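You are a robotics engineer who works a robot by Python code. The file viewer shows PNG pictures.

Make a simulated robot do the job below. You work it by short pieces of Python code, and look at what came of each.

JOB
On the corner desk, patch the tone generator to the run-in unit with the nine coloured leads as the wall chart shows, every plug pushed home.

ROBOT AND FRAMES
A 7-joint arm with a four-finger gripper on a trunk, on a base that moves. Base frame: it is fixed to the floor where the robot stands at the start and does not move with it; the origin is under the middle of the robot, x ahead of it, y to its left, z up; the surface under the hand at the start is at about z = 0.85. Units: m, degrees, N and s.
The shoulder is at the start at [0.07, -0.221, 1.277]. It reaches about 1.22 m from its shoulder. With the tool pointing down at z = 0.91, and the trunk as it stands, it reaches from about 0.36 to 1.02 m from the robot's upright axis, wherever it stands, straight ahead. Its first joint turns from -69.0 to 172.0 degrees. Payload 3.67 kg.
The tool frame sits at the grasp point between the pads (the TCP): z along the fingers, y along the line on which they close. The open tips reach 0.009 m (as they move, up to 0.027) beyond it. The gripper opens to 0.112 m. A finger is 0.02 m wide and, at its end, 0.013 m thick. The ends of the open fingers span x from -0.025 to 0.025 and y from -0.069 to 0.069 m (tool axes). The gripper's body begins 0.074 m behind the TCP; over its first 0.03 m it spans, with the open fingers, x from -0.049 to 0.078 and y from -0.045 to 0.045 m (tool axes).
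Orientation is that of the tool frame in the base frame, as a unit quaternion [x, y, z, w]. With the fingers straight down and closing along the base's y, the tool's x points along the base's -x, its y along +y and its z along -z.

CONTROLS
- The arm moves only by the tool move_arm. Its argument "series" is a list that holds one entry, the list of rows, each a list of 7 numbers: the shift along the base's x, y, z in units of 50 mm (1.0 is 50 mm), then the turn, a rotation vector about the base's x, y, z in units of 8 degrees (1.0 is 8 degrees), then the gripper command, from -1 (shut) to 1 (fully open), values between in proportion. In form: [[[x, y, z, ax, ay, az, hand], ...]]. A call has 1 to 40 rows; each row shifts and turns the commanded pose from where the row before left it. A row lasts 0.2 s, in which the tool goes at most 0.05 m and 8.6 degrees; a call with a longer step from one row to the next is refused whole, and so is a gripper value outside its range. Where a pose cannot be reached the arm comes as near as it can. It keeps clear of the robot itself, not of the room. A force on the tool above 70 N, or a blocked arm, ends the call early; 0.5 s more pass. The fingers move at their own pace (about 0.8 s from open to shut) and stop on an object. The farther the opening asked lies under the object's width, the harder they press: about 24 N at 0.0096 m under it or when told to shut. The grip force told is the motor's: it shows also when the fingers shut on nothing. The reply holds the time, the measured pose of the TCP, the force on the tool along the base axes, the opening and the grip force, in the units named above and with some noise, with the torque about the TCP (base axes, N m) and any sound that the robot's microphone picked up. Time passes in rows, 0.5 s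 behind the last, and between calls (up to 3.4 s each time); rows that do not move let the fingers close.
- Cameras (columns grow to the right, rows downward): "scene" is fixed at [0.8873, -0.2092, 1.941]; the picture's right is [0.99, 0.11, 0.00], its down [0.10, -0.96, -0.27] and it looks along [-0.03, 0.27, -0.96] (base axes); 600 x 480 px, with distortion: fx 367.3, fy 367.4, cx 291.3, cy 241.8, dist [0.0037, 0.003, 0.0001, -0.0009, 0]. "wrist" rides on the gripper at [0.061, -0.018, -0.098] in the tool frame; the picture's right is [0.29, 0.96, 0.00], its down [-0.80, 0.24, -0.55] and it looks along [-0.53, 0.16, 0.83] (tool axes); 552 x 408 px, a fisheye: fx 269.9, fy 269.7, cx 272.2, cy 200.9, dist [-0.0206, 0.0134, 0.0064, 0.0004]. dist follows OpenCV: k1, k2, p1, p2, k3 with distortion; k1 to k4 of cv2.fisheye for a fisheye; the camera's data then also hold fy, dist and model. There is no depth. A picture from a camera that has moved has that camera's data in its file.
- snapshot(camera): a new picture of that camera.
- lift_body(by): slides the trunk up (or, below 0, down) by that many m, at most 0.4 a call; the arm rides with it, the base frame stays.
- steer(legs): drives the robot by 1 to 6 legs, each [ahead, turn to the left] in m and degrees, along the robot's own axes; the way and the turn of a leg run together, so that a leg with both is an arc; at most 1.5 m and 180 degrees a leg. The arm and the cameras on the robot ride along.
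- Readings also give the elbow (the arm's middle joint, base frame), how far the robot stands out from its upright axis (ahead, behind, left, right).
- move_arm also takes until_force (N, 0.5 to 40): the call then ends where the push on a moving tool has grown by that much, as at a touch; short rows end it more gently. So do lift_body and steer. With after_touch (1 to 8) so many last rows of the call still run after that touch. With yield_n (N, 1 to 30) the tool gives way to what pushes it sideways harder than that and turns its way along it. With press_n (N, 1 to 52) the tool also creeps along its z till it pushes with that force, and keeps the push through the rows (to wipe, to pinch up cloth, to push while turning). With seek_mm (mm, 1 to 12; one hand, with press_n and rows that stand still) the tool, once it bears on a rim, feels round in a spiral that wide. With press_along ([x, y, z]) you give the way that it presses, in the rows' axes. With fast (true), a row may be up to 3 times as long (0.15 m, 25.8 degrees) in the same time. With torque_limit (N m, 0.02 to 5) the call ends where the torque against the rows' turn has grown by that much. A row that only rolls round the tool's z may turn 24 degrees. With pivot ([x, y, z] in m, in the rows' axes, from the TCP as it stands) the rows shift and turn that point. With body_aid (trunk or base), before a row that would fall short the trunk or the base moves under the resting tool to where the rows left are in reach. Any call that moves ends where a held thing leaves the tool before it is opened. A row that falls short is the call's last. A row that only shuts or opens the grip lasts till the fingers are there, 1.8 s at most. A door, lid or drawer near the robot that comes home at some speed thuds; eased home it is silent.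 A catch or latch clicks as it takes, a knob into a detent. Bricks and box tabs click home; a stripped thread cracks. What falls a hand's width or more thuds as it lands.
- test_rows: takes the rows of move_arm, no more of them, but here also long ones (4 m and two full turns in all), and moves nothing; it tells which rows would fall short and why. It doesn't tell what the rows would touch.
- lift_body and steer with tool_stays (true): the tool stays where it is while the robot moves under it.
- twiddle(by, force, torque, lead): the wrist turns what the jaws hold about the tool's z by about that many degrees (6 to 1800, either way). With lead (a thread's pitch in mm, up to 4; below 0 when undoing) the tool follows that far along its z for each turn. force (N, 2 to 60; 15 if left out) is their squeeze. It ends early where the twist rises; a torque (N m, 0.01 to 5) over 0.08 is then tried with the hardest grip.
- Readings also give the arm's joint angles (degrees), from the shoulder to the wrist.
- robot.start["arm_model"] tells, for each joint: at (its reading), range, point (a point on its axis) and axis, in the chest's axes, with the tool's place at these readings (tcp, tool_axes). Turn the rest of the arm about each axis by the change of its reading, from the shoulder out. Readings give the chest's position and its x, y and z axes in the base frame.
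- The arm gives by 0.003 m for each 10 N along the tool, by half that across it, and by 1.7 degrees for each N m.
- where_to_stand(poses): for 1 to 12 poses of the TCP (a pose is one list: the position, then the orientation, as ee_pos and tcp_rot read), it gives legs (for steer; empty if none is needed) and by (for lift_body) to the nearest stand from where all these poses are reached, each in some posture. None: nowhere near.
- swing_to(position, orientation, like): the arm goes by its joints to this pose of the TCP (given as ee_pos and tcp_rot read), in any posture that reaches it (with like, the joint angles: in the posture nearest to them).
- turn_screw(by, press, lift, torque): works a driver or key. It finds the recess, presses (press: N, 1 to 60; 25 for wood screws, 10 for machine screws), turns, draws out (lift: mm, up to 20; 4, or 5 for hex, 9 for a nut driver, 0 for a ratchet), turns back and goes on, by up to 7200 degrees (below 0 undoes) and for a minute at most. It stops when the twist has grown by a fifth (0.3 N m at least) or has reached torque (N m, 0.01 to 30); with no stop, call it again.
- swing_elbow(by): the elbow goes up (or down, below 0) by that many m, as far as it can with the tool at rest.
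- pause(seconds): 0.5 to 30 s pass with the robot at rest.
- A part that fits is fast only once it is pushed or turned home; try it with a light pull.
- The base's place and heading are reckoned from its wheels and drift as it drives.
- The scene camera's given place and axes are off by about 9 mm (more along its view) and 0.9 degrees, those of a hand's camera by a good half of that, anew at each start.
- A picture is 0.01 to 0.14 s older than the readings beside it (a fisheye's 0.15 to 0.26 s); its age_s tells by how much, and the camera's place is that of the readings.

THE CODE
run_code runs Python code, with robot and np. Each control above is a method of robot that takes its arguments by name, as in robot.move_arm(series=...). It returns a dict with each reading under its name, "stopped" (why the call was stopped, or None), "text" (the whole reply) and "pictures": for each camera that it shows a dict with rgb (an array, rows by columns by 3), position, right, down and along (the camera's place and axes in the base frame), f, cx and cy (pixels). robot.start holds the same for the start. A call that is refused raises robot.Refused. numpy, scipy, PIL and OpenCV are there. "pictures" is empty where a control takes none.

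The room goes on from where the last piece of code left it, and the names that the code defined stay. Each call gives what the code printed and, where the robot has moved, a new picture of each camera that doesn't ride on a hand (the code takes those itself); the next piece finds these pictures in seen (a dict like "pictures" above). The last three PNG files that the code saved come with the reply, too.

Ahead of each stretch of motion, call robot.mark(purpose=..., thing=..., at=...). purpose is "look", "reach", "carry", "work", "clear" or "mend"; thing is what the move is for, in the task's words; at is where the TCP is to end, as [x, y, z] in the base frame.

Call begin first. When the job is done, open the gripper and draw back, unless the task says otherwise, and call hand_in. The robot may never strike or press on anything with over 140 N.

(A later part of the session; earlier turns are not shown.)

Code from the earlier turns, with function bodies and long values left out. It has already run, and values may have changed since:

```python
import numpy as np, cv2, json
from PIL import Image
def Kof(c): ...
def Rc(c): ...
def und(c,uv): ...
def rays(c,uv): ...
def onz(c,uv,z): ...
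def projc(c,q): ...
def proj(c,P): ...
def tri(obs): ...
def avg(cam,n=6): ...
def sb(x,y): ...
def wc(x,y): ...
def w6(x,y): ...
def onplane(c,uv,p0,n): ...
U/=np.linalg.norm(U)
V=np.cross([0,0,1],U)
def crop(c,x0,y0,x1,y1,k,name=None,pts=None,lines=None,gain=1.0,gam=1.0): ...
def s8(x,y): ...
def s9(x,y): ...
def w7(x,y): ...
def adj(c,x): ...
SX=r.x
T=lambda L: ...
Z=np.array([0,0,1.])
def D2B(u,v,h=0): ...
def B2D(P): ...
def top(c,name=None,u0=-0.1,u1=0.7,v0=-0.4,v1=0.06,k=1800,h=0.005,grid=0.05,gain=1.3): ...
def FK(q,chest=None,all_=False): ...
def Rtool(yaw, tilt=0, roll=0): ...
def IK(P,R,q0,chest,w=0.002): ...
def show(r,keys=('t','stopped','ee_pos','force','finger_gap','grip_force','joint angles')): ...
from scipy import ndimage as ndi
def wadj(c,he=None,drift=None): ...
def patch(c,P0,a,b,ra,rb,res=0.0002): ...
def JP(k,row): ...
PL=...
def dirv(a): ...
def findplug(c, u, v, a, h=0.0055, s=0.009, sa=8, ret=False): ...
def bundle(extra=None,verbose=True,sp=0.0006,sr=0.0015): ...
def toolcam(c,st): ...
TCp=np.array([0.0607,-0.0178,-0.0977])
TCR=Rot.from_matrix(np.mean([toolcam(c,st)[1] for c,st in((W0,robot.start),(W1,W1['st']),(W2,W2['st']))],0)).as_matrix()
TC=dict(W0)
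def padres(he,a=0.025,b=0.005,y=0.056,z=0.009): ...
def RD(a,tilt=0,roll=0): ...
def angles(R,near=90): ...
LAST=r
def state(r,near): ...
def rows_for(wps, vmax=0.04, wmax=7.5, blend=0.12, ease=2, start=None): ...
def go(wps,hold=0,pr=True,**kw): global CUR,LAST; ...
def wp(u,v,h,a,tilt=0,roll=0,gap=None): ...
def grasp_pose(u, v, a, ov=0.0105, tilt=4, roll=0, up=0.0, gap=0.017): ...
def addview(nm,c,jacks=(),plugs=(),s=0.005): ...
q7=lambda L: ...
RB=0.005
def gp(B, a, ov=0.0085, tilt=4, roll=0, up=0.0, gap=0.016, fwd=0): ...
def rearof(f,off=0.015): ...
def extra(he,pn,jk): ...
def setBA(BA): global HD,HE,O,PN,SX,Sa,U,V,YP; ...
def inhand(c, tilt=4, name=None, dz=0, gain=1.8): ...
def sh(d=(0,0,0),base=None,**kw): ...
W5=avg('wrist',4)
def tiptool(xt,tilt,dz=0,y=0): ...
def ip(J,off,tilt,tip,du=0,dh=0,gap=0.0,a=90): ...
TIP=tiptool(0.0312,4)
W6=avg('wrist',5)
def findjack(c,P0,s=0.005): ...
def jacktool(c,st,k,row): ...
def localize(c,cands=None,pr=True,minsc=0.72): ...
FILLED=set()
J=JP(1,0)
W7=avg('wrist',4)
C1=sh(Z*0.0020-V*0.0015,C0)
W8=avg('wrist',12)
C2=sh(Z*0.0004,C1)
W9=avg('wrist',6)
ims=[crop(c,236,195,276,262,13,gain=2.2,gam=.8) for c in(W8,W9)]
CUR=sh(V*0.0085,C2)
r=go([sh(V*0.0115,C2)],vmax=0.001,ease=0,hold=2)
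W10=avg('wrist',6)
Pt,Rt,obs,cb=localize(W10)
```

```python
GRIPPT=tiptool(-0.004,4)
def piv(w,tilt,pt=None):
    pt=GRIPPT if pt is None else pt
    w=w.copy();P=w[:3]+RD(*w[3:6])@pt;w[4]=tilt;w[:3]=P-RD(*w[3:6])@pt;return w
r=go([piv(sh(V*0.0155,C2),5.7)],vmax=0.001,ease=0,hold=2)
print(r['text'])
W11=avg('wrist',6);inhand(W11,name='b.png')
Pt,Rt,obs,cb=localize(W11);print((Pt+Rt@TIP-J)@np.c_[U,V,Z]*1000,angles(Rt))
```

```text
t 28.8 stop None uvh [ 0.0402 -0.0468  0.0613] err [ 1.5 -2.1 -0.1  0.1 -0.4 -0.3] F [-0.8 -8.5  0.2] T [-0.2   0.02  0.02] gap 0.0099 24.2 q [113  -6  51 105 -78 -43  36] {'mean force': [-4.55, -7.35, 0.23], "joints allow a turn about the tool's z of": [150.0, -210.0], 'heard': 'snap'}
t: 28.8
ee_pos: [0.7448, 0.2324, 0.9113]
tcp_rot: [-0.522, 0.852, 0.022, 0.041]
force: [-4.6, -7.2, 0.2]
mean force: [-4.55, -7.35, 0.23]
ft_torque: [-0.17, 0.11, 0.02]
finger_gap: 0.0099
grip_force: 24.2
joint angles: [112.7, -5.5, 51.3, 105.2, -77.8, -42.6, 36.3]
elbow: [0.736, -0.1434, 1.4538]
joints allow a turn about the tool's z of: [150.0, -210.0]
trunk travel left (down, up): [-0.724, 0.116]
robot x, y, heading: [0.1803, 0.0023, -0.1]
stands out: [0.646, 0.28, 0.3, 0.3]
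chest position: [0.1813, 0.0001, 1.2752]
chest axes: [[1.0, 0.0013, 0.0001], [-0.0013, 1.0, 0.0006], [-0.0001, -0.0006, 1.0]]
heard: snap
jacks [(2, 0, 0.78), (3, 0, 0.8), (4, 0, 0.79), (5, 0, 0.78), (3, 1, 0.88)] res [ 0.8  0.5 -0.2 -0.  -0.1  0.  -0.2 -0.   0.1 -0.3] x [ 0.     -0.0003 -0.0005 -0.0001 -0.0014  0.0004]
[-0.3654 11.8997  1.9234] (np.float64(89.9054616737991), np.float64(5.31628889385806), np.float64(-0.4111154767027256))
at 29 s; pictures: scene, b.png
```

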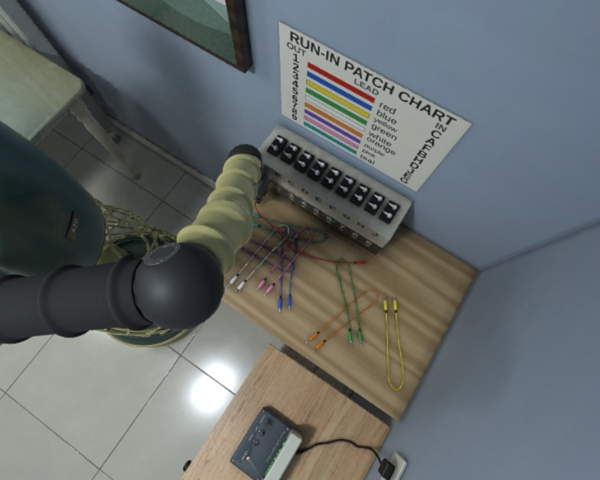

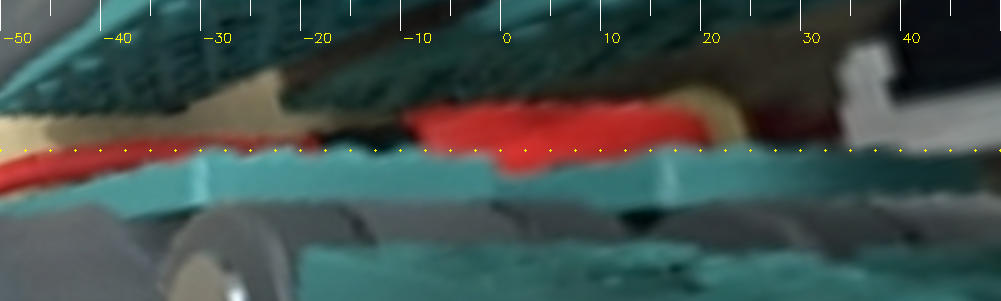

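```python
r=go([sh(-V*0.0038,tilt=5.5)],vmax=0.002,ease=0,hold=2)
print(np.array(r['mean force'])@np.c_[U,V,Z])
W12=avg('wrist',4);inhand(W12,name='b.png')
Pt,Rt,obs,cb=localize(W12);print((Pt+Rt@TIP-J)@np.c_[U,V,Z]*1000,angles(Rt))
S=avg('scene',6);top(adj(S,SX),'a.png')
```

```text
t 29.7 stop None uvh [ 0.0403 -0.0469  0.0609] err [ 1.6  1.5 -0.5  0.   0.2 -0.1] F [-0.1  4.6  0.7] T [ 0.04 -0.03 -0.01] gap 0.0099 23.7 q [113  -5  51 106 -78 -42  37] {'mean force': [2.47, 3.03, -0.41], "joints allow a turn about the tool's z of": [150.0, -210.0]}
[ 0.8151  3.8233 -0.41  ]
jacks [(2, 0, 0.77), (3, 0, 0.78), (4, 0, 0.77), (5, 0, 0.75), (3, 1, 0.89)] res [ 0.6  0.5 -0.2  0.1 -0.1 -0.  -0.2 -0.   0.1 -0.4] x [-0.0001  0.0003 -0.0003 -0.0008 -0.0009  0.0008]
[-0.5786 11.7581  2.3914] (np.float64(89.91387560807826), np.float64(5.911424721637807), np.float64(-0.1255198827107105))
at 30 s; pictures: scene, b.png, a.png
```

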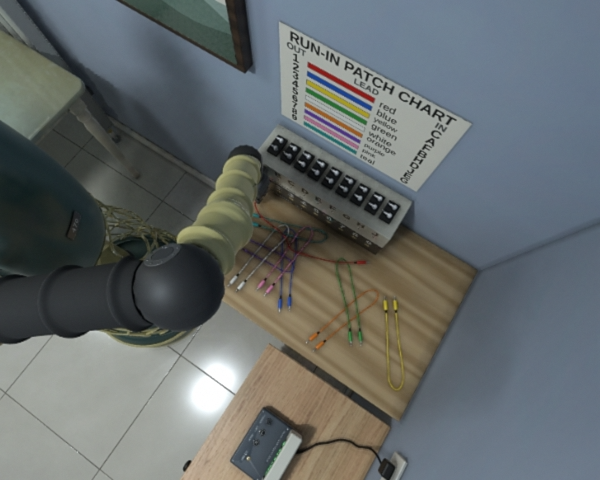

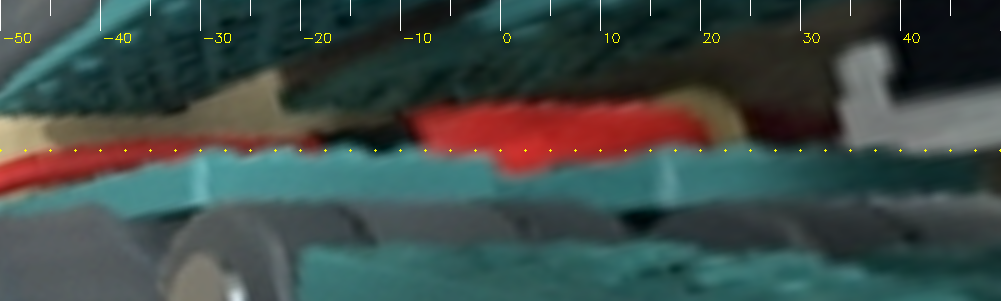

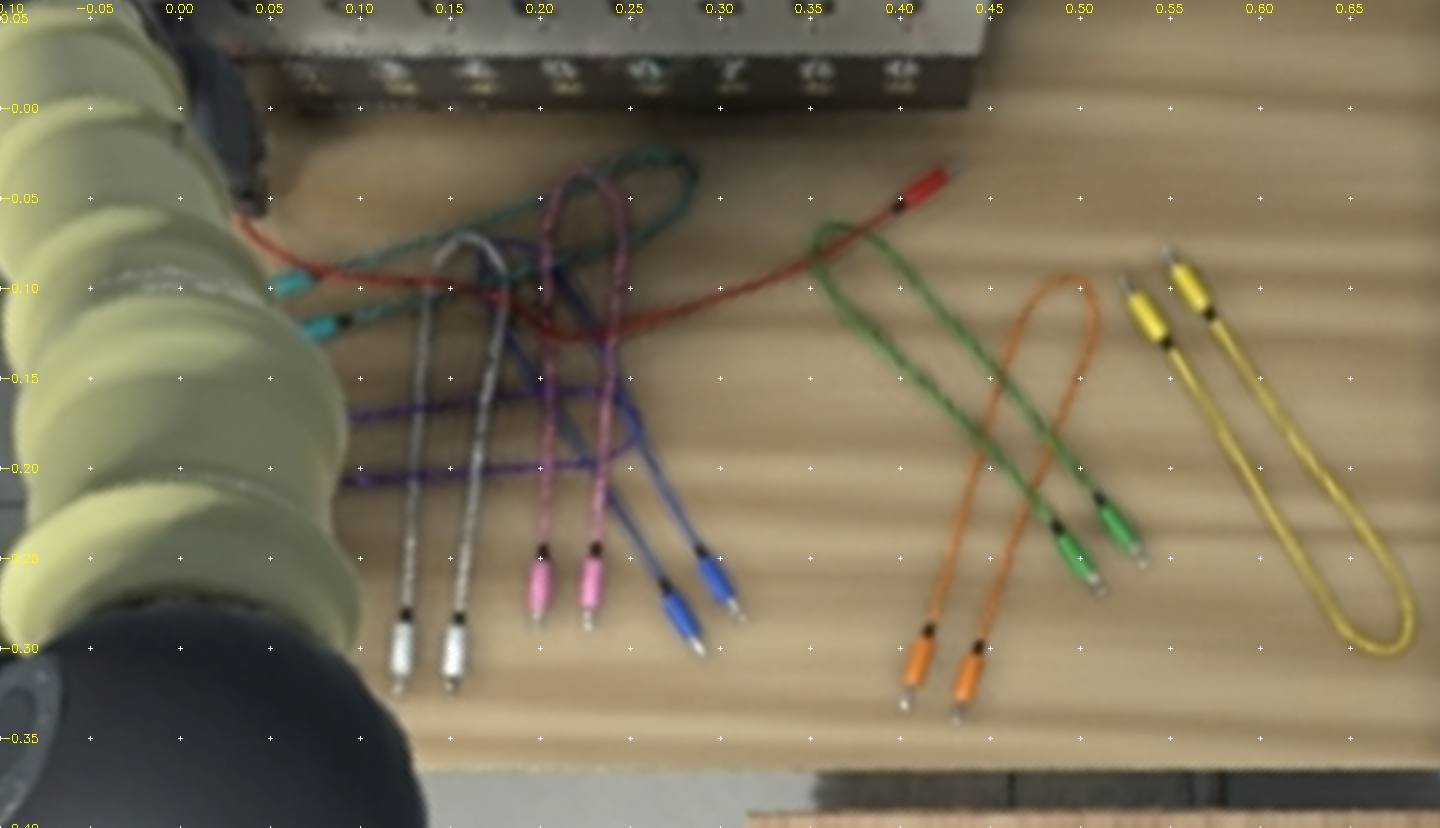

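```python
FILLED.add((1,0));M3=np.c_[U,V,Z]
def camfrom(c,w=None):
    w=CUR if w is None else w;cc=wadj(TC);R=RD(*w[3:6]);d=dict(c);d['position']=w[:3]+R@cc['position'];d['right'],d['down'],d['along']=(R@Rc(cc)).T;return d
def look(n=5,sync=0.6):
    global CUR,WL
    c=avg('wrist',n);Rt=Rc(c)@TCR.T;p=0.5*(c['position']-Rt@TCp+np.array(LAST['ee_pos']))
    CUR[:3]+=sync*(p-CUR[:3]);WL=c;return c
def hover(key,tilt=4,ov=0.0085,up=0.035,gap=0.030,roll=0,a=None):
    u,v,aa=PL[key];aa=aa if a is None else a
    return gp(rearof((u,v,aa),0.0133),aa,ov,tilt,roll,up,gap)
def seeplug(key,name='a.png',tilt=4,ov=0.0085,roll=0,gap=0.016):
    c=camfrom(look());f=findplug(c,*PL[key][:2],CUR[3],h=RB,s=0.006);B=rearof(f);d=dirv(f[2]);n=np.cross(Z,d)
    im,_,_=patch(c,D2B(B[0],B[1],RB),d,-n,0.06,0.035,0.000125);im=(255*np.clip(im*1.5/255,0,1)**0.9).astype(np.uint8)
    px_=lambda x,y:(int(480+x*8000),int(280-y*8000))
    for x in(0,0.0265,0.0405):cv2.line(im,px_(x,-.007),px_(x,.007),(255,255,0),1)
    for x in np.arange(-0.06,0.06,0.005):cv2.circle(im,px_(x,0),1,(255,255,0),-1)
    for s in(-1,1):
        for x0 in(ov,ov-0.03):cv2.rectangle(im,px_(x0,s*gap/2),px_(x0-0.02,s*(gap/2+0.013)),(255,255,255),1)
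    Image.fromarray(im).save(name);print(key,'seen',np.round(f,4),'was',np.round(PL[key],4));return B,f[2]
def release(nxt,via=(),thing='',at=None,rise=0.045,back=0.012,**kw):
    robot.mark(purpose='clear',thing=thing[0],at=(CUR[:3]+Z*rise-V*back).tolist())
    b=sh(V*0.001,gap=0.019);rows,_=rows_for([b],ease=0);r=robot.move_arm(series=[rows+[[0,0,0,0,0,0,rows[-1][6]]]]);CUR[:]=b
    robot.mark(purpose='reach',thing=thing[1],at=(nxt[:3] if at is None else at).tolist())
    return go([sh(Z*rise-V*back)]+list(via)+[nxt],**kw)
h=hover('yellow_l');print(B2D(h[:3]))
r=release(h,[wp(0.12,-0.10,0.125,95,4,0,0.03),wp(0.50,-0.135,0.10,120,4,0,0.03)],('red lead','yellow lead'),vmax=0.04)
B,a=seeplug('yellow_l')
S=avg('scene',6);top(adj(S,SX),'b.png',-0.05,0.45,-0.3,0.04,2400)
```

```text
[ 0.5558 -0.1431  0.0634]
t 34.6 stop None uvh [ 0.557  -0.1416  0.0621] err [ 1.3  1.4 -1.3 -0.1  0.3 -0.3] F [ 0.4  0.  -0.1] T [0.   0.   0.01] gap 0.0299 0.1 q [ 94  15  58  53 -63 -67 -64] {"joints allow a turn about the tool's z of": [250.0, -110.0]}
yellow_l seen [  0.5384  -0.1126 125.631    0.6602] was [  0.5386  -0.1167 123.1141]
at 35 s; pictures: scene, a.png, b.png
```

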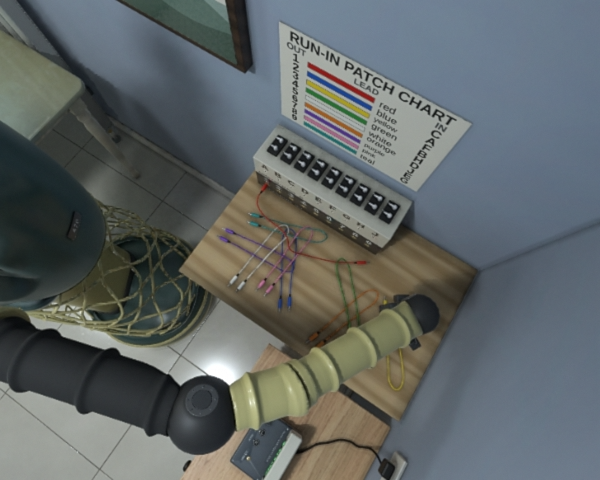

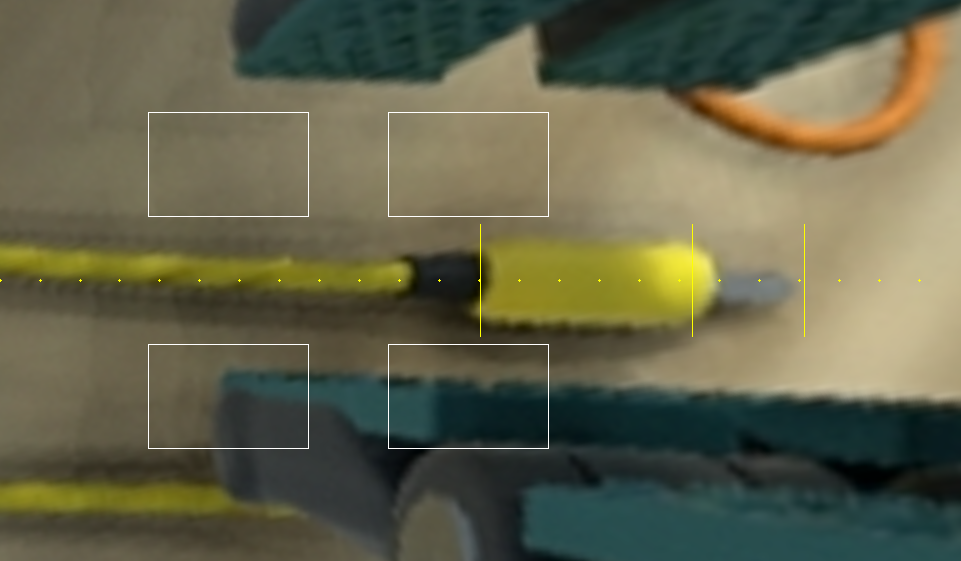

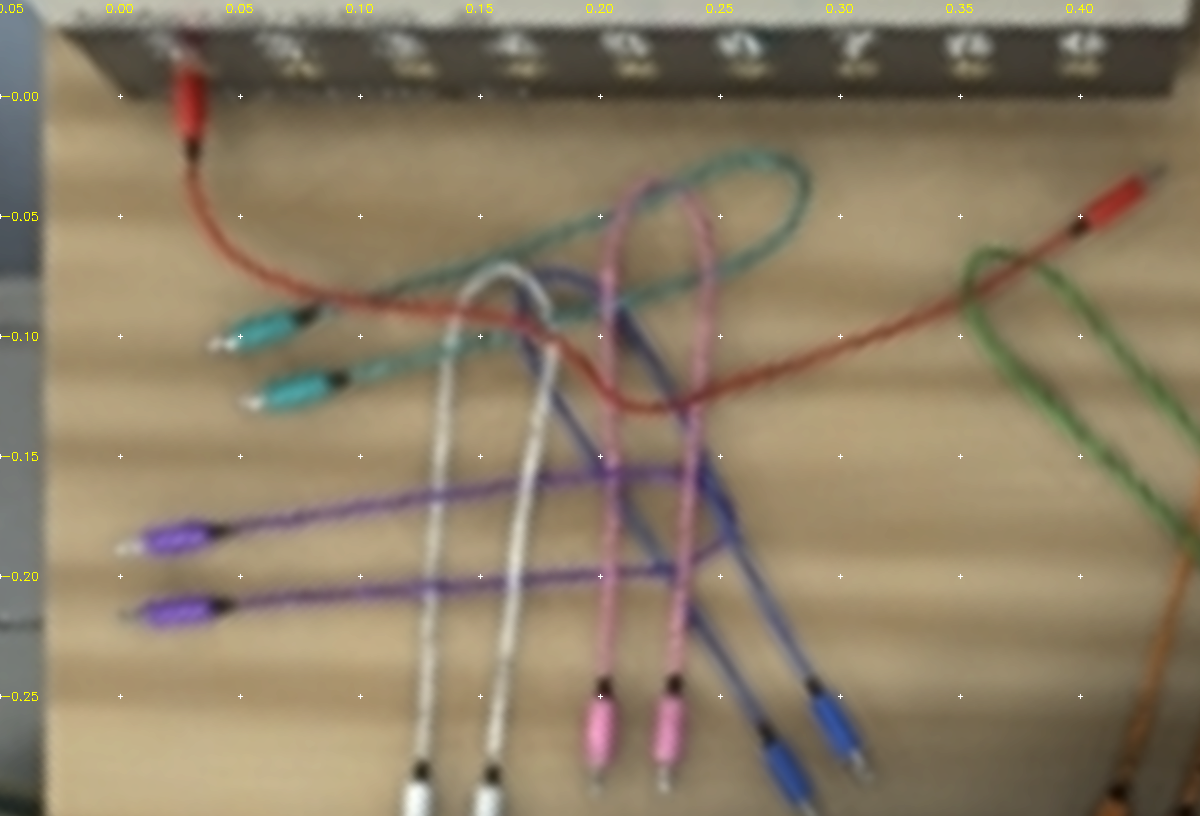

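```python
def refine(c,f):
    d=dirv(f[2]);n=np.cross(Z,d);im,xx,yy=patch(c,D2B(f[0],f[1],RB),d,n,0.035,0.008,0.0002)
    g=im.max(2);sel=(xx<-0.010)&(xx>-0.030)&(abs(yy)<0.005)
    gs=ndi.uniform_filter(g,(15,30));gs[~sel]=999;j,i=np.unravel_index(gs.argmin(),gs.shape);lo=gs[j,i]
    bgv=np.median(g[(abs(yy)>0.005)&(xx<-0.022)]);m=(g<lo+0.3*(bgv-lo))&(abs(yy-yy[j,i])<0.0035)&(abs(xx-xx[j,i])<0.008)
    lab,_=ndi.label(m);m=lab==lab[j,i];xr,yr=xx[m].mean(),yy[m].mean()
    cols=np.where(m[abs(yy[:,0]-yr)<0.0012].mean(0)>0.5)[0];x0,x1=xx[0,cols[0]],xx[0,cols[-1]];xr=(x0+x1)/2
    da=np.arctan2(-yr,-xr);P=D2B(f[0],f[1],RB)+d*xr+n*yr;a=f[2]+np.degrees(da)
    return B2D(P+dirv(a)*0.0029)[:2],a,(x1-x0)*1000
def seeplug(key,name='a.png',ov=0.0085,gap=0.016,new=True):
    c=camfrom(look() if new else WL);f=findplug(c,*PL[key][:2],CUR[3],h=RB,s=0.006);B,a,ln=refine(c,f);d=dirv(a);n=np.cross(Z,d)
    im,_,_=patch(c,D2B(B[0],B[1],RB),d,-n,0.06,0.035,0.000125);im=(255*np.clip(im*1.5/255,0,1)**0.9).astype(np.uint8)
    px_=lambda x,y:(int(480+x*8000),int(280-y*8000))
    for x in(0,0.0265,0.0405):cv2.line(im,px_(x,-.007),px_(x,.007),(255,255,0),1)
    for x in np.arange(-0.06,0.06,0.005):cv2.circle(im,px_(x,0),1,(255,255,0),-1)
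    for s in(-1,1):
        for x0 in(ov,ov-0.03):cv2.rectangle(im,px_(x0,s*gap/2),px_(x0-0.02,s*(gap/2+0.013)),(255,255,255),1)
    Image.fromarray(im).save(name);print(key,'B',B,'a',round(a,1),'sleeve',round(ln,1),'expected',rearof(PL[key],0.0133),round(PL[key][2],1));return B,a
B,a=seeplug('yellow_l',new=False)
def grab(B,a,ov=0.0085,tilt=4,roll=0,gap=0.016,via=None):
    r=go((via or [gp(B,a,ov,tilt,roll,0.016,gap)])+[gp(B,a,ov,tilt,roll,0.004,gap)],vmax=0.012,ease=1,pr=False)
    r=go([gp(B,a,ov,tilt,roll,-0.003,gap)],vmax=0.002,ease=0,until_force=4,pr=False)
    g=gp(B,a,ov,tilt,roll,0,gap);dz=(CUR[2]-g[2])*1000;print('touch' if r['stopped'] else 'no touch','dz',round(dz,1))
    if r['stopped']:
        if dz>2.2: print('landed on something');return False
        CUR[:]=sh(Z*(CUR[2]-g[2]),g)
    rows=[[0,0,-0.0008/0.05 if r['stopped'] else 0,0,0,0,-1.],[0,0,0,0,0,0,-1.]];r=robot.move_arm(series=[rows]);CUR[2]+=rows[0][2]*0.05;CUR[6]=0
    globals()['LAST']=r;print('gap',r['finger_gap'],r['grip_force'],'F',r['force'],'z',r['ee_pos'][2]);return 0.008<r['finger_gap']<0.0115
if abs(a-123.3)<2:
    ok=grab(B,a);c=avg('wrist',4);inhand(c,name='b.png')
```

```text
yellow_l B [ 0.5484 -0.1255] a 127.8 sleeve 8.8 expected [ 0.5458 -0.1278] 123.1
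at 35 s; pictures: a.png
```

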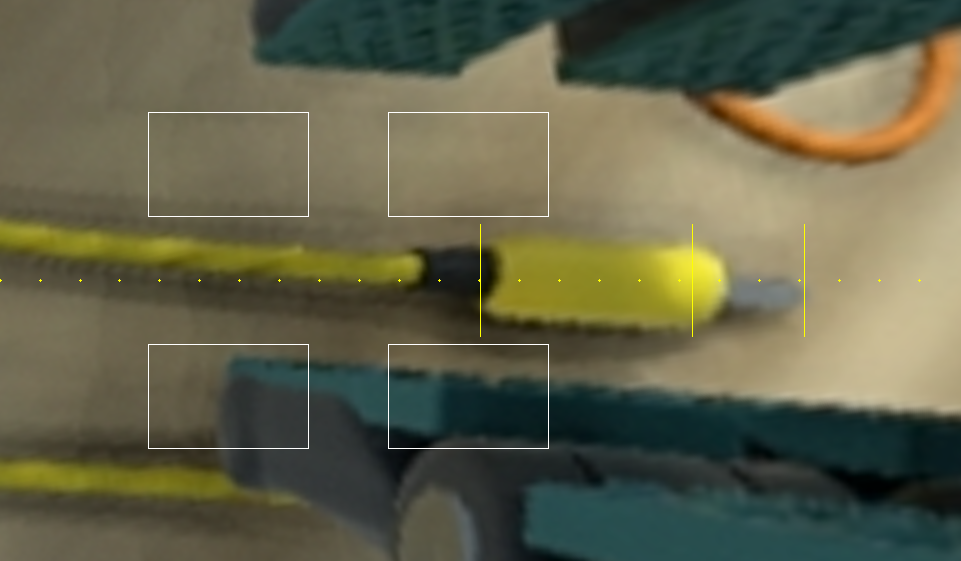

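```python
def refine(c,f,white=False):
    P=D2B(f[0],f[1],RB);a=f[2]
    for it in range(2):
        d=dirv(a);n=np.cross(Z,d);im,xx,yy=patch(c,P,d,n,0.035,0.009,0.0002);im=np.clip(im,1,255)
        ch=im/im.sum(2,keepdims=True);core=(abs(xx)<0.008)&(abs(yy)<0.003);out=(abs(xx)<0.010)&(abs(yy)>0.007)
        if white: F=im.min(2)[...,None]
        else: F=ch*im.sum(2,keepdims=True)**0.5-(im.sum(2,keepdims=True)**0.5)*np.median(ch[out],0)
        c1=np.median(F[core],0);c0=np.median(F[out],0);m=np.clip(((F-c0)@(c1-c0))/((c1-c0)@(c1-c0)),0,1);m=np.clip((m-0.2)/0.4,0,1)*(abs(yy)<0.007)
        cols=abs(xx[0])<0.0095;yc=(m*yy).sum(0)[cols]/m.sum(0)[cols];k,b=np.polyfit(xx[0][cols],yc,1)
        P=P+n*b;a+=np.degrees(np.arctan(k))
    d=dirv(a);n=np.cross(Z,d);im,xx,yy=patch(c,P,d,n,0.035,0.001,0.0002);g=im.max(2).mean(0);x=xx[0]
    gs=ndi.uniform_filter1d(g,30);gs[(x>-0.012)|(x<-0.028)]=999;i=gs.argmin();lo=gs[i]
    t0=(lo+np.median(g[max(i-50,0):i-32]))/2;t1=(lo+np.median(g[i+32:i+55]))/2;i0=i1=i
    while i0>0 and g[i0]<t0:i0-=1
    while g[i1]<t1:i1+=1
    return B2D(P+d*((x[i0]+x[i1])/2+0.0029))[:2],a,(x[i1]-x[i0])*1000
def seeplug(key,name='a.png',ov=0.0085,gap=0.016,new=True):
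    c=camfrom(look() if new else WL);f=findplug(c,*PL[key][:2],CUR[3],h=RB,s=0.006);B,a,ln=refine(c,f,key.startswith('white'));d=dirv(a);n=np.cross(Z,d)
    im,_,_=patch(c,D2B(B[0],B[1],RB),d,-n,0.06,0.035,0.000125);im=(255*np.clip(im*1.5/255,0,1)**0.9).astype(np.uint8)
    px_=lambda x,y:(int(480+x*8000),int(280-y*8000))
    for x in(0,0.0265,0.0405):cv2.line(im,px_(x,-.007),px_(x,.007),(255,255,0),1)
    for x in np.arange(-0.06,0.06,0.005):cv2.circle(im,px_(x,0),1,(255,255,0),-1)
    for s in(-1,1):
        for x0 in(ov,ov-0.03):cv2.rectangle(im,px_(x0,s*gap/2),px_(x0-0.02,s*(gap/2+0.013)),(255,255,255),1)
    Image.fromarray(im).save(name);print(key,'B',B,'a',round(a,1),'sleeve',round(ln,1),'expected',rearof(PL[key],0.0133),round(PL[key][2],1));return B,a
B,a=seeplug('yellow_l',new=False)
if abs(a-123.3)<2:
    ok=grab(B,a);c=avg('wrist',4);inhand(c,name='b.png')
```

```text
yellow_l B [ 0.5483 -0.1255] a 125.8 sleeve 10.2 expected [ 0.5458 -0.1278] 123.1
at 35 s; pictures: a.png
```

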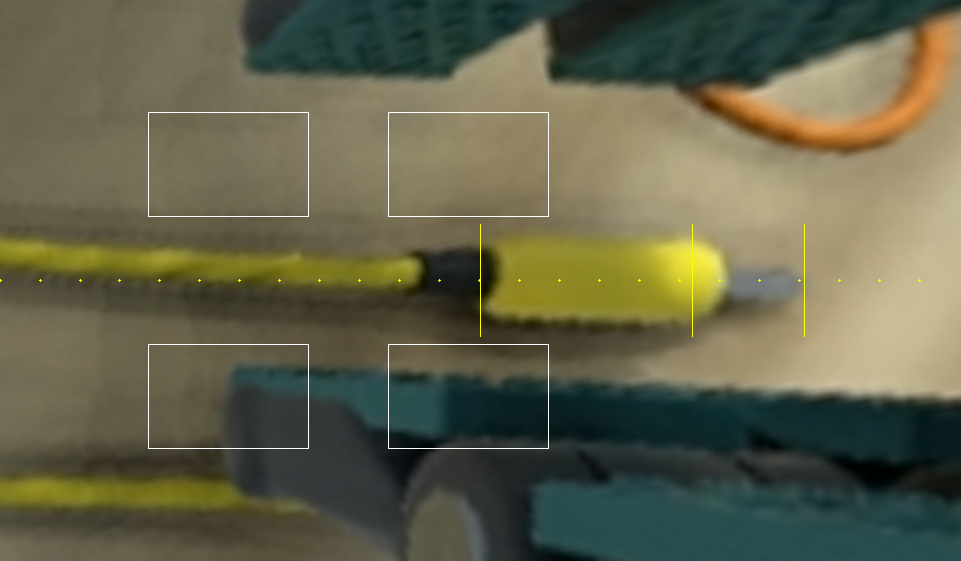

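```python
ok=grab(B,124.3);c=avg('wrist',4);inhand(c,name='b.png')
```

```text
touch dz 0.2
gap 0.0099 24.2 F [0.3, -0.7, 2.8] z 0.8783
at 38 s; pictures: scene, b.png
```

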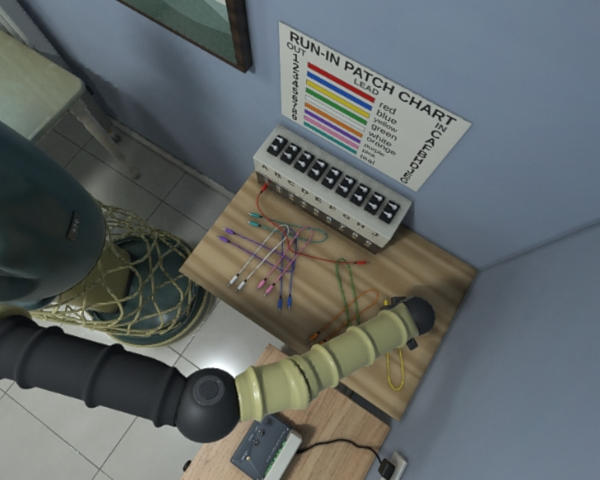

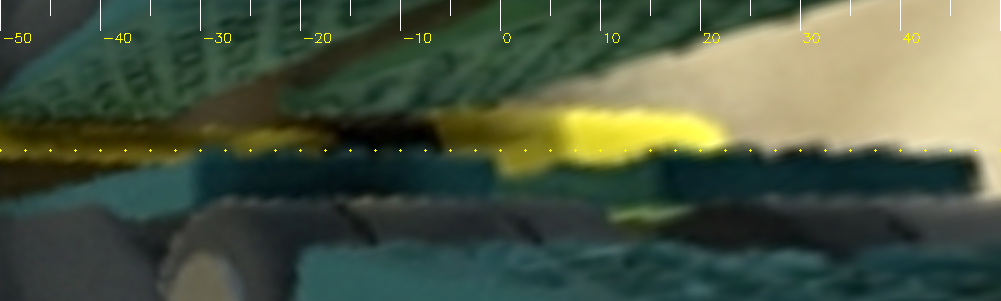

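```python
def tipfor(arc,tilt=4,y=0): return tiptool(arc/1000+0.0105+0.0020,tilt,0.0017,y)
def carry(k,row,via,arc,thing,tilt=4,itilt=5,off=0.022,**kw):
    global TIP,J,JK
    TIP=tipfor(arc,tilt);J=JP(k,row);JK=(k,row);pre=ip(J,off,itilt,TIP,a=90+360*round((via[-1][3]-90)/360))
    robot.mark(purpose='carry',thing=thing,at=(pre[:3]+V*(off+0.014)).tolist())
    kw.setdefault('vmax',0.032)
    r=go([sh(Z*0.022)]+list(via)+[pre],hold=1,**kw)
    c=look(6);Pt,Rt,obs,cb=localize(c);globals()['LOC']=(Pt,Rt)
    print('offset uvh',(J-Pt-Rt@TIP)@M3*1000,np.round(angles(Rt),1))
    im=inhand(c,tilt,gain=1.6);o=cv2.resize(c['rgb'],None,fx=1000/552,fy=1000/552,interpolation=cv2.INTER_CUBIC)[:600]
    Image.fromarray(np.vstack([im,np.clip(o*1.3,0,255).astype(np.uint8)])).save('a.png');return r
r=carry(3,0,[wp(0.50,-0.125,0.075,118,4),wp(0.18,-0.10,0.075,93,5)],22.5,'yellow lead')
```

```text
t 41.9 stop None uvh [ 0.1293 -0.0841  0.0609] err [-0.7  0.1 -0.2  0.1 -0.1 -0.1] F [0.6 0.5 0.8] T [-0.   -0.01 -0.02] gap 0.0099 23.9 q [113   2  48 104 -75 -42  26] {"joints allow a turn about the tool's z of": [180.0, -200.0]}
jacks [(3, 0, 0.77), (5, 0, 0.8), (6, 0, 0.79), (7, 0, 0.76), (6, 1, 0.89)] res [-0.1 -0.1  0.3  0.2  0.1  0.1 -0.  -0.2 -0.1  0.1] x [ 0.0004  0.0013  0.0003 -0.0004 -0.     -0.0003]
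offset uvh [ 0.5908 21.2663  0.4651] [90.2  4.9 -0.1]
Traceback (most recent call last):
  File "code37", line 13, in <module>
    r=carry(3,0,[wp(0.50,-0.125,0.075,118,4),wp(0.18,-0.10,0.075,93,5)],22.5,'yellow lead')
  File "code37", line 12, in carry
    Image.fromarray(np.vstack([im,np.clip(o*1.3,0,255).astype(np.uint8)])).save('a.png');return r
                    ~~~~~~~~~^^^^^^^^^^^^^^^^^^^^^^^^^^^^^^^^^^^^^^^^^^^^
ValueError: all the input array dimensions except for the concatenation axis must match exactly, but along dimension 1, the array at index 0 has size 1001 and the array at index 1 has size 1000
at 42 s; pictures: scene
```

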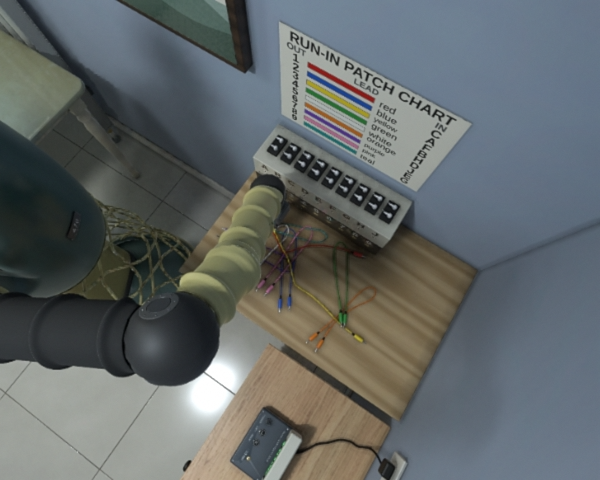

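```python
def pic(c,tilt=4,name='a.png'):
    im=inhand(c,tilt,gain=1.6)[:,:1000];o=cv2.resize(c['rgb'],(1000,739),interpolation=cv2.INTER_CUBIC)[:600]
    Image.fromarray(np.vstack([im,np.clip(o*1.3,0,255).astype(np.uint8)])).save(name)
def carry(k,row,via,arc,thing,tilt=4,itilt=5,off=0.022,**kw):
    global TIP,J,JK
    TIP=tipfor(arc,tilt);J=JP(k,row);JK=(k,row);pre=ip(J,off,itilt,TIP,a=90+360*round((via[-1][3]-90)/360))
    robot.mark(purpose='carry',thing=thing,at=(pre[:3]+V*(off+0.014)).tolist())
    kw.setdefault('vmax',0.028)
    r=go([sh(Z*0.022)]+list(via)+[pre],hold=1,**kw)
    c=look(6);Pt,Rt,obs,cb=localize(c);globals()['LOC']=(Pt,Rt)
    print('offset uvh',(J-Pt-Rt@TIP)@M3*1000,np.round(angles(Rt),1));pic(c,tilt);return r
def desk(name='b.png',*a,**k):
    global SL
    SL=adj(avg('scene',8),SX);top(SL,name,*(a or (-0.05,0.62,-0.38,0.04,1900)),**k)
pic(WL);desk()
```

```text
at 42 s; pictures: a.png, b.png
```

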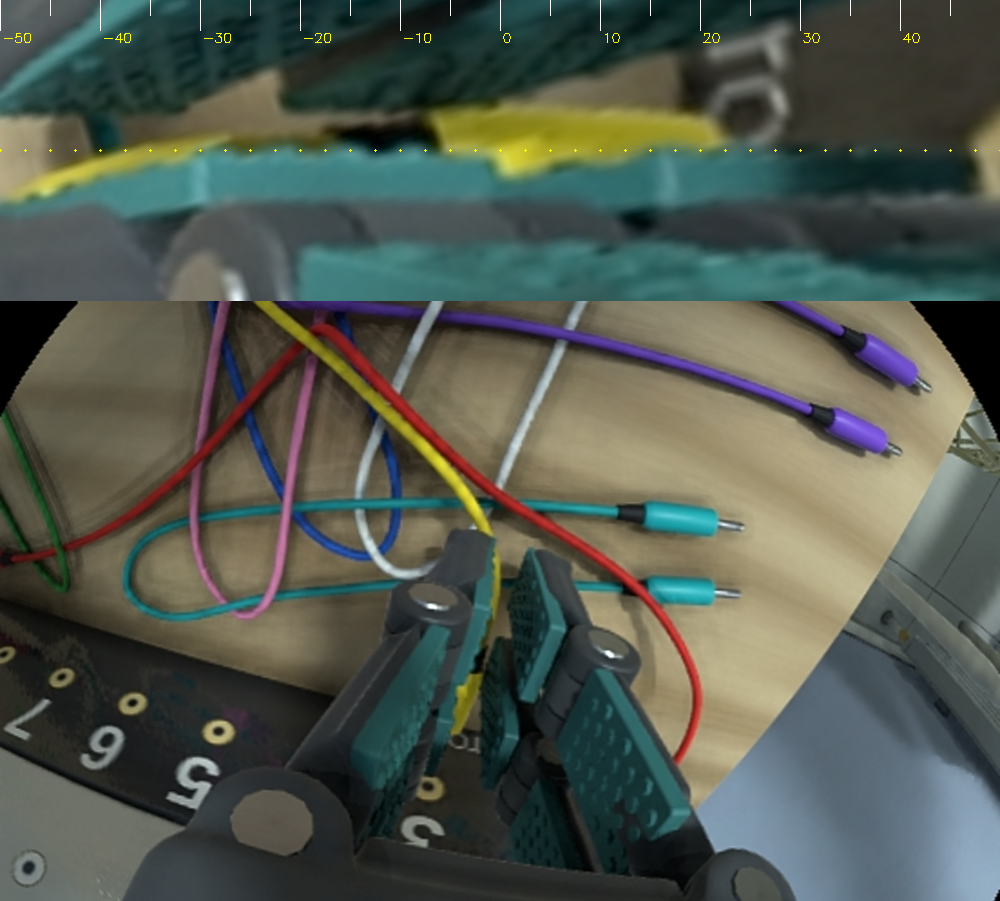

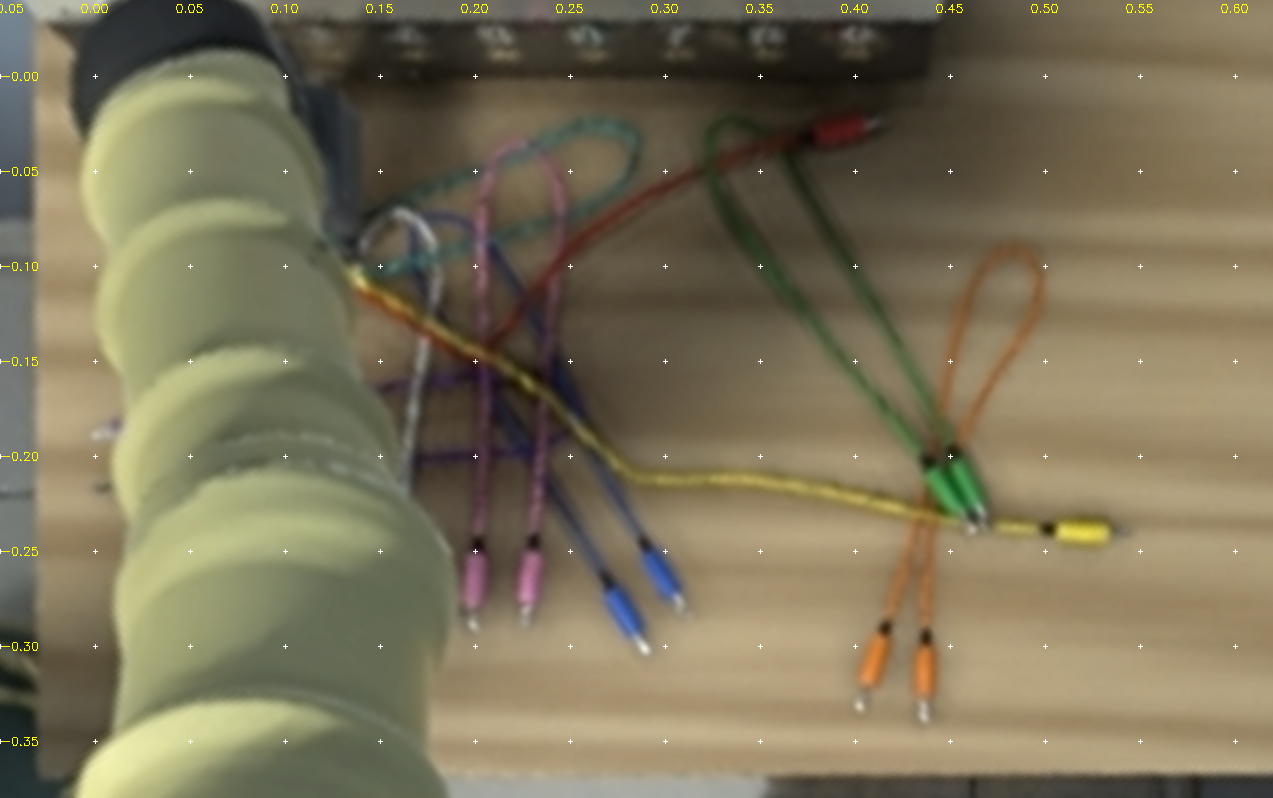

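```python
def edge(c,tilt=4,x0=0.003,x1=0.017,pr=True):
    cc=dict(wadj(TC));cc['rgb']=c['rgb'];t=np.radians(tilt);d=np.array([-np.cos(t),0,np.sin(t)]);P0=tiptool(0,tilt,0.0003)
    im,xx,yy=patch(cc,P0,d,np.array([0,1.,0]),0.035,0.009,0.0001);xs=np.arange(x0,x1+1e-6,0.002);ys=[];y=yy[:,0]
    for x in xs:
        p=im[:,abs(xx[0]-x)<0.001].mean(1);c1=p[(y>0.0012)&(y<0.0025)].mean(0);c0=p[(y>0.0062)&(y<0.0072)].mean(0)
        m=((p-c0)@(c1-c0))/((c1-c0)@(c1-c0));i=np.where((y>0.002)&(m<0.5))[0][0];ys.append(y[i])
    k,b=np.polyfit(xs,ys,1)
    if pr:print('edge',np.round(np.array(ys)*1000,1),'slope deg',round(np.degrees(k),1),'y@10',round((k*.01+b)*1000,2))
    return k,b
for c_ in(W5,W6,W7,W12,c,WL):edge(c_)
Image.fromarray(np.hstack([crop(c_,236,195,276,262,12,gain=1.6,gam=.8) for c_ in(W6,c,WL)])).save('a.png')
```

```text
edge [4.8 4.5 4.8 4.8 4.9 4.6 4.7 4.6] slope deg -0.3 y@10 4.71
edge [5.2 5.1 4.6 4.6 4.6 4.7 4.8 4.9] slope deg -1.1 y@10 4.81
edge [4.8 5.2 5.1 4.5 4.7 4.8 4.8 4.9] slope deg -0.7 y@10 4.85
edge [4.6 4.7 4.5 4.6 4.7 4.9 5.  5.5] slope deg 3.1 y@10 4.81
edge [5.3 4.8 4.4 4.3 4.  4.  3.9 3.7] slope deg -5.9 y@10 4.3
edge [5.2 5.7 4.4 4.1 4.2 4.1 4.  3.8] slope deg -6.5 y@10 4.44
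at 42 s; pictures: a.png
```

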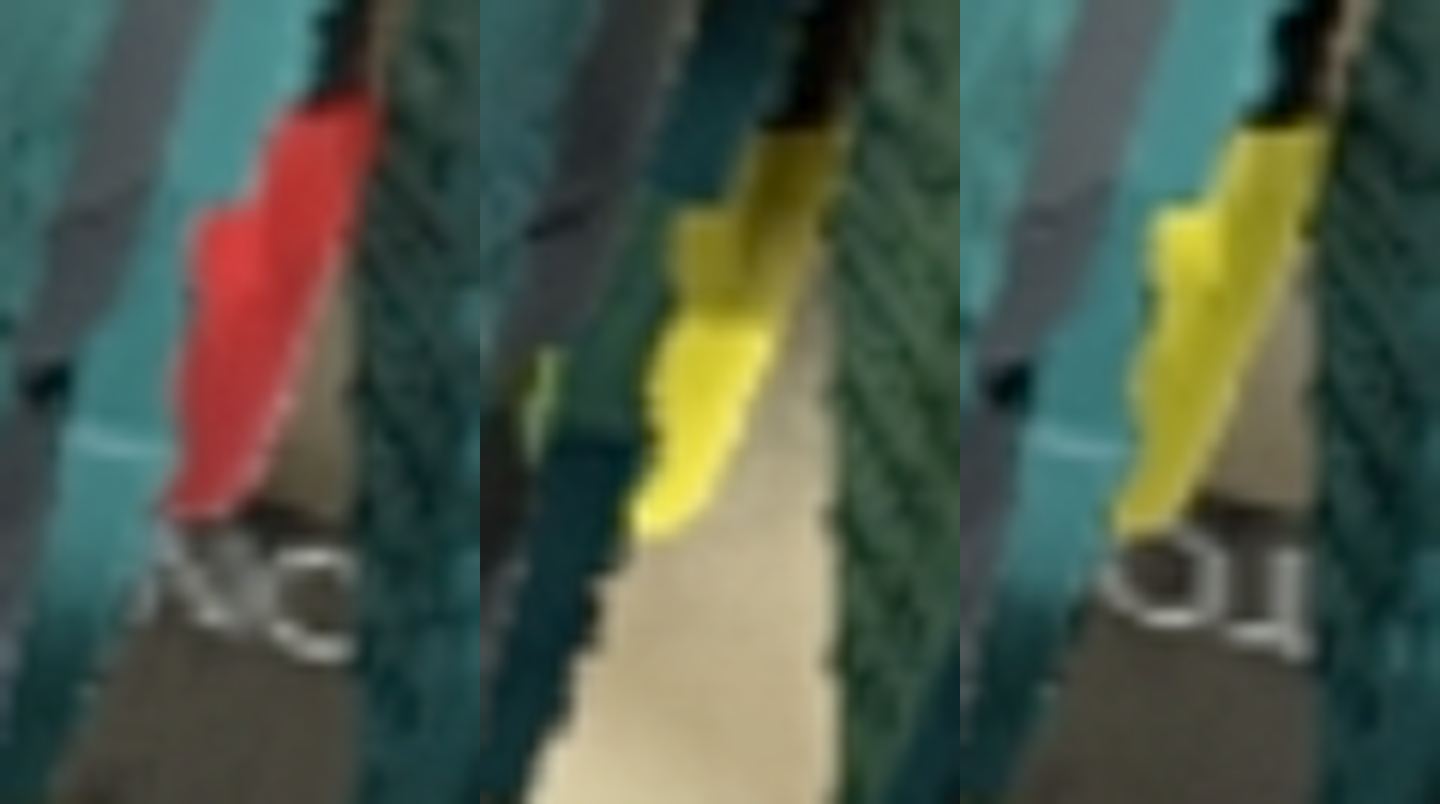

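```python
def aim(arc=None,y=0.0,dh=0.0,tilt=4,itilt=None):
    global TIP,CZ
    if arc is not None: TIP=tipfor(arc,tilt,y)
    Pt,Rt=LOC;e=J-Pt-Rt@TIP+Z*dh;tipc=CUR[:3]+RD(*CUR[3:6])@TIP+e
    w=CUR.copy();w[3]=90+360*round((CUR[3]-90)/360)-np.degrees((y+0.0002)/0.038)
    if itilt is not None:w[4]=itilt
    w[:3]=tipc-RD(*w[3:6])@TIP;CZ=w;return w
def status(tag=''):
    c=avg('wrist',4);globals()['WL']=c
    try:
        Pt,Rt,obs,cb=localize(c,pr=False);d=(Pt+Rt@TIP-J)@M3*1000;print(tag,'tip-jack',d.round(1),len(obs))
    except Exception as e: d=None;print('no jacks',e)
    return c,d
def seat(thing,dtilt=0.7,to=0.017):
    w=sh(V*to,CZ);r=go([piv(w,w[4]+dtilt)],vmax=0.002,ease=0,hold=1,pr=False)
    F=np.array(r['force'])@M3;T=np.array(r['ft_torque'])@M3;print('push F',F.round(1),'T',T.round(2),'heard',r.get('heard'),'gap',r['finger_gap']);heard=r.get('heard')
    c,d=status('pushed')
    if not heard or F[1]>-2: print('CHECK');return False
    r=go([sh(V*(F[1]*0.00031-0.0011))],vmax=0.0025,ease=0,hold=2,pr=False);F=np.array(r['mean force'])@M3;print('pull F',F.round(1),'heard',r.get('heard'))
    c,d2=status('pulled');ok=F[1]>1.2 and not r.get('heard')
    if ok:FILLED.add(JK)
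    return ok
def insert(thing,tilt=4,**kw):
    robot.mark(purpose='work',thing=thing,at=(CZ[:3]+V*0.014).tolist())
    r=go([sh(-V*0.009,CZ),sh(-V*0.003,CZ)],vmax=0.008,ease=1,pr=False)
    r=go([sh(V*0.006,CZ)],vmax=0.002,ease=0,until_force=6.5,pr=False)
    if r['stopped']:
        dep=(CUR[:3]-CZ[:3])@V;CUR[:]=sh(V*dep,CZ);print('stopped at',round(dep*1000,1),'F',np.array(r['force'])@M3);c,d=status();inhand(c,tilt,name='b.png');return False
    print('in 6mm F',(np.array(r['force'])@M3).round(1))
    ok=seat(thing,**kw);inhand(WL,tilt,name='b.png');return ok
aim(22.4,y=-0.0017);ok=insert('yellow lead');print(ok)
```

```text
in 6mm F [-0.9 -2.2  0.4]
push F [ 0.8 -9.9  1.5] T [-0.21 -0.02 -0.09] heard None gap 0.0101
pushed tip-jack [ 0.7 10.7  0.3] 5
CHECK
False
at 47 s; pictures: scene, b.png
```

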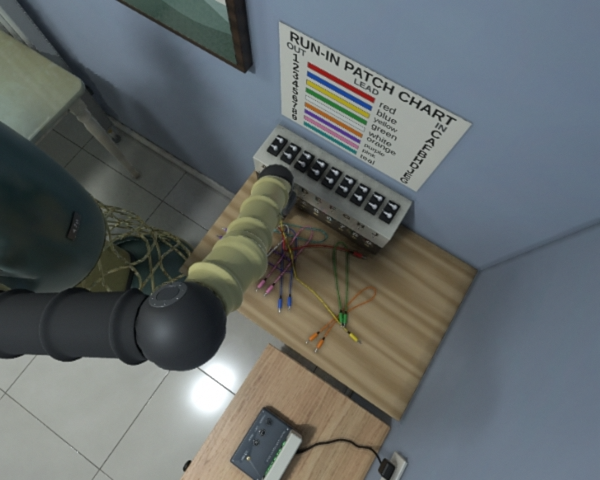

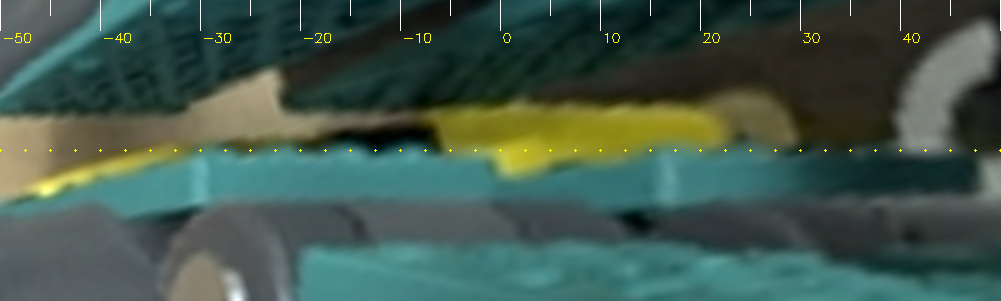

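```python
print(LAST['text'][:200],(np.array(LAST['ee_pos'])-CUR[:3])@M3*1000)
ok=seat('yellow lead',to=0.0205);inhand(WL,name='b.png');print(ok,(np.array(LAST['ee_pos'])-CUR[:3])@M3*1000)
```

```text
t: 46.5
ee_pos: [0.8247, 0.1875, 0.9122]
tcp_rot: [-0.539, 0.841, 0.023, 0.04]
force: [-3.8, -9.2, 1.5]
ft_torque: [-0.19, 0.08, -0.09]
finger_gap: 0.0101
grip_force: 23.8
joint angles: [111.3, -0.1,  [ 0.4929 -4.0517  1.2743]
push F [  0.4 -15.5   1.8] T [-0.26  0.    0.03] heard snap gap 0.0101
pushed tip-jack [ 0.3 14.1  0.7] 5
pull F [1.6 0.7 0.3] heard None
pulled tip-jack [ 0.2 14.4  1.3] 5
False [-0.6389 -0.312   0.5743]
at 48 s; pictures: scene, b.png
```

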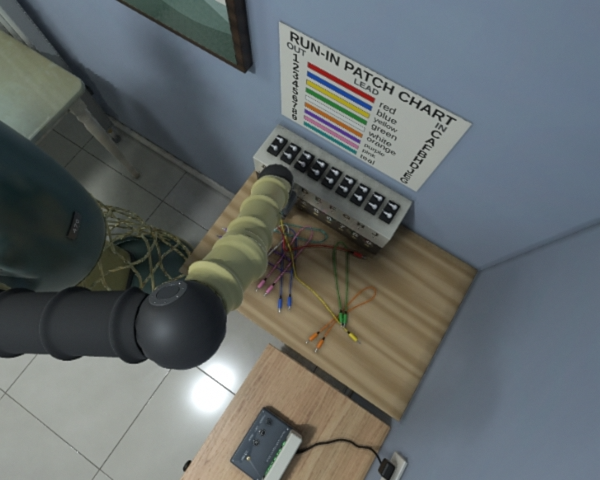

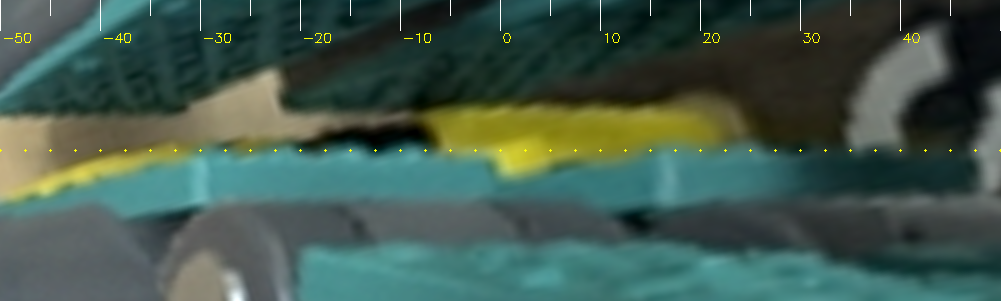

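```python
r=go([sh(-V*0.0011)],vmax=0.002,ease=0,hold=2,pr=False);print(np.array(r['mean force'])@M3,r.get('heard'));status()
FILLED.add((3,0))
def seat(thing,dtilt=0.7,to=0.0195):
    w=sh(V*to,CZ);r=go([piv(w,w[4]+dtilt)],vmax=0.002,ease=0,hold=2,pr=False)
    F=np.array(r['mean force'])@M3;T=np.array(r['ft_torque'])@M3;print('push F',F.round(1),'T',T.round(2),'heard',r.get('heard'),'gap',r['finger_gap']);heard=r.get('heard')
    c,d=status('pushed')
    if not heard or F[1]>-2: print('CHECK');return False
    r=go([sh(V*(F[1]*0.00036-0.0012))],vmax=0.0025,ease=0,hold=2,pr=False);F=np.array(r['mean force'])@M3;print('pull F',F.round(1),'heard',r.get('heard'))
    c,d2=status('pulled');ok=F[1]>1.2 and not r.get('heard')
    if ok:FILLED.add(JK)
    return ok
desk('b.png',0.15,0.6,-0.36,0.02,2800)
```

```text
[0.3982 3.9129 0.52  ] None
 tip-jack [ 0.4 14.6  1.3] 5
at 49 s; pictures: scene, b.png
```

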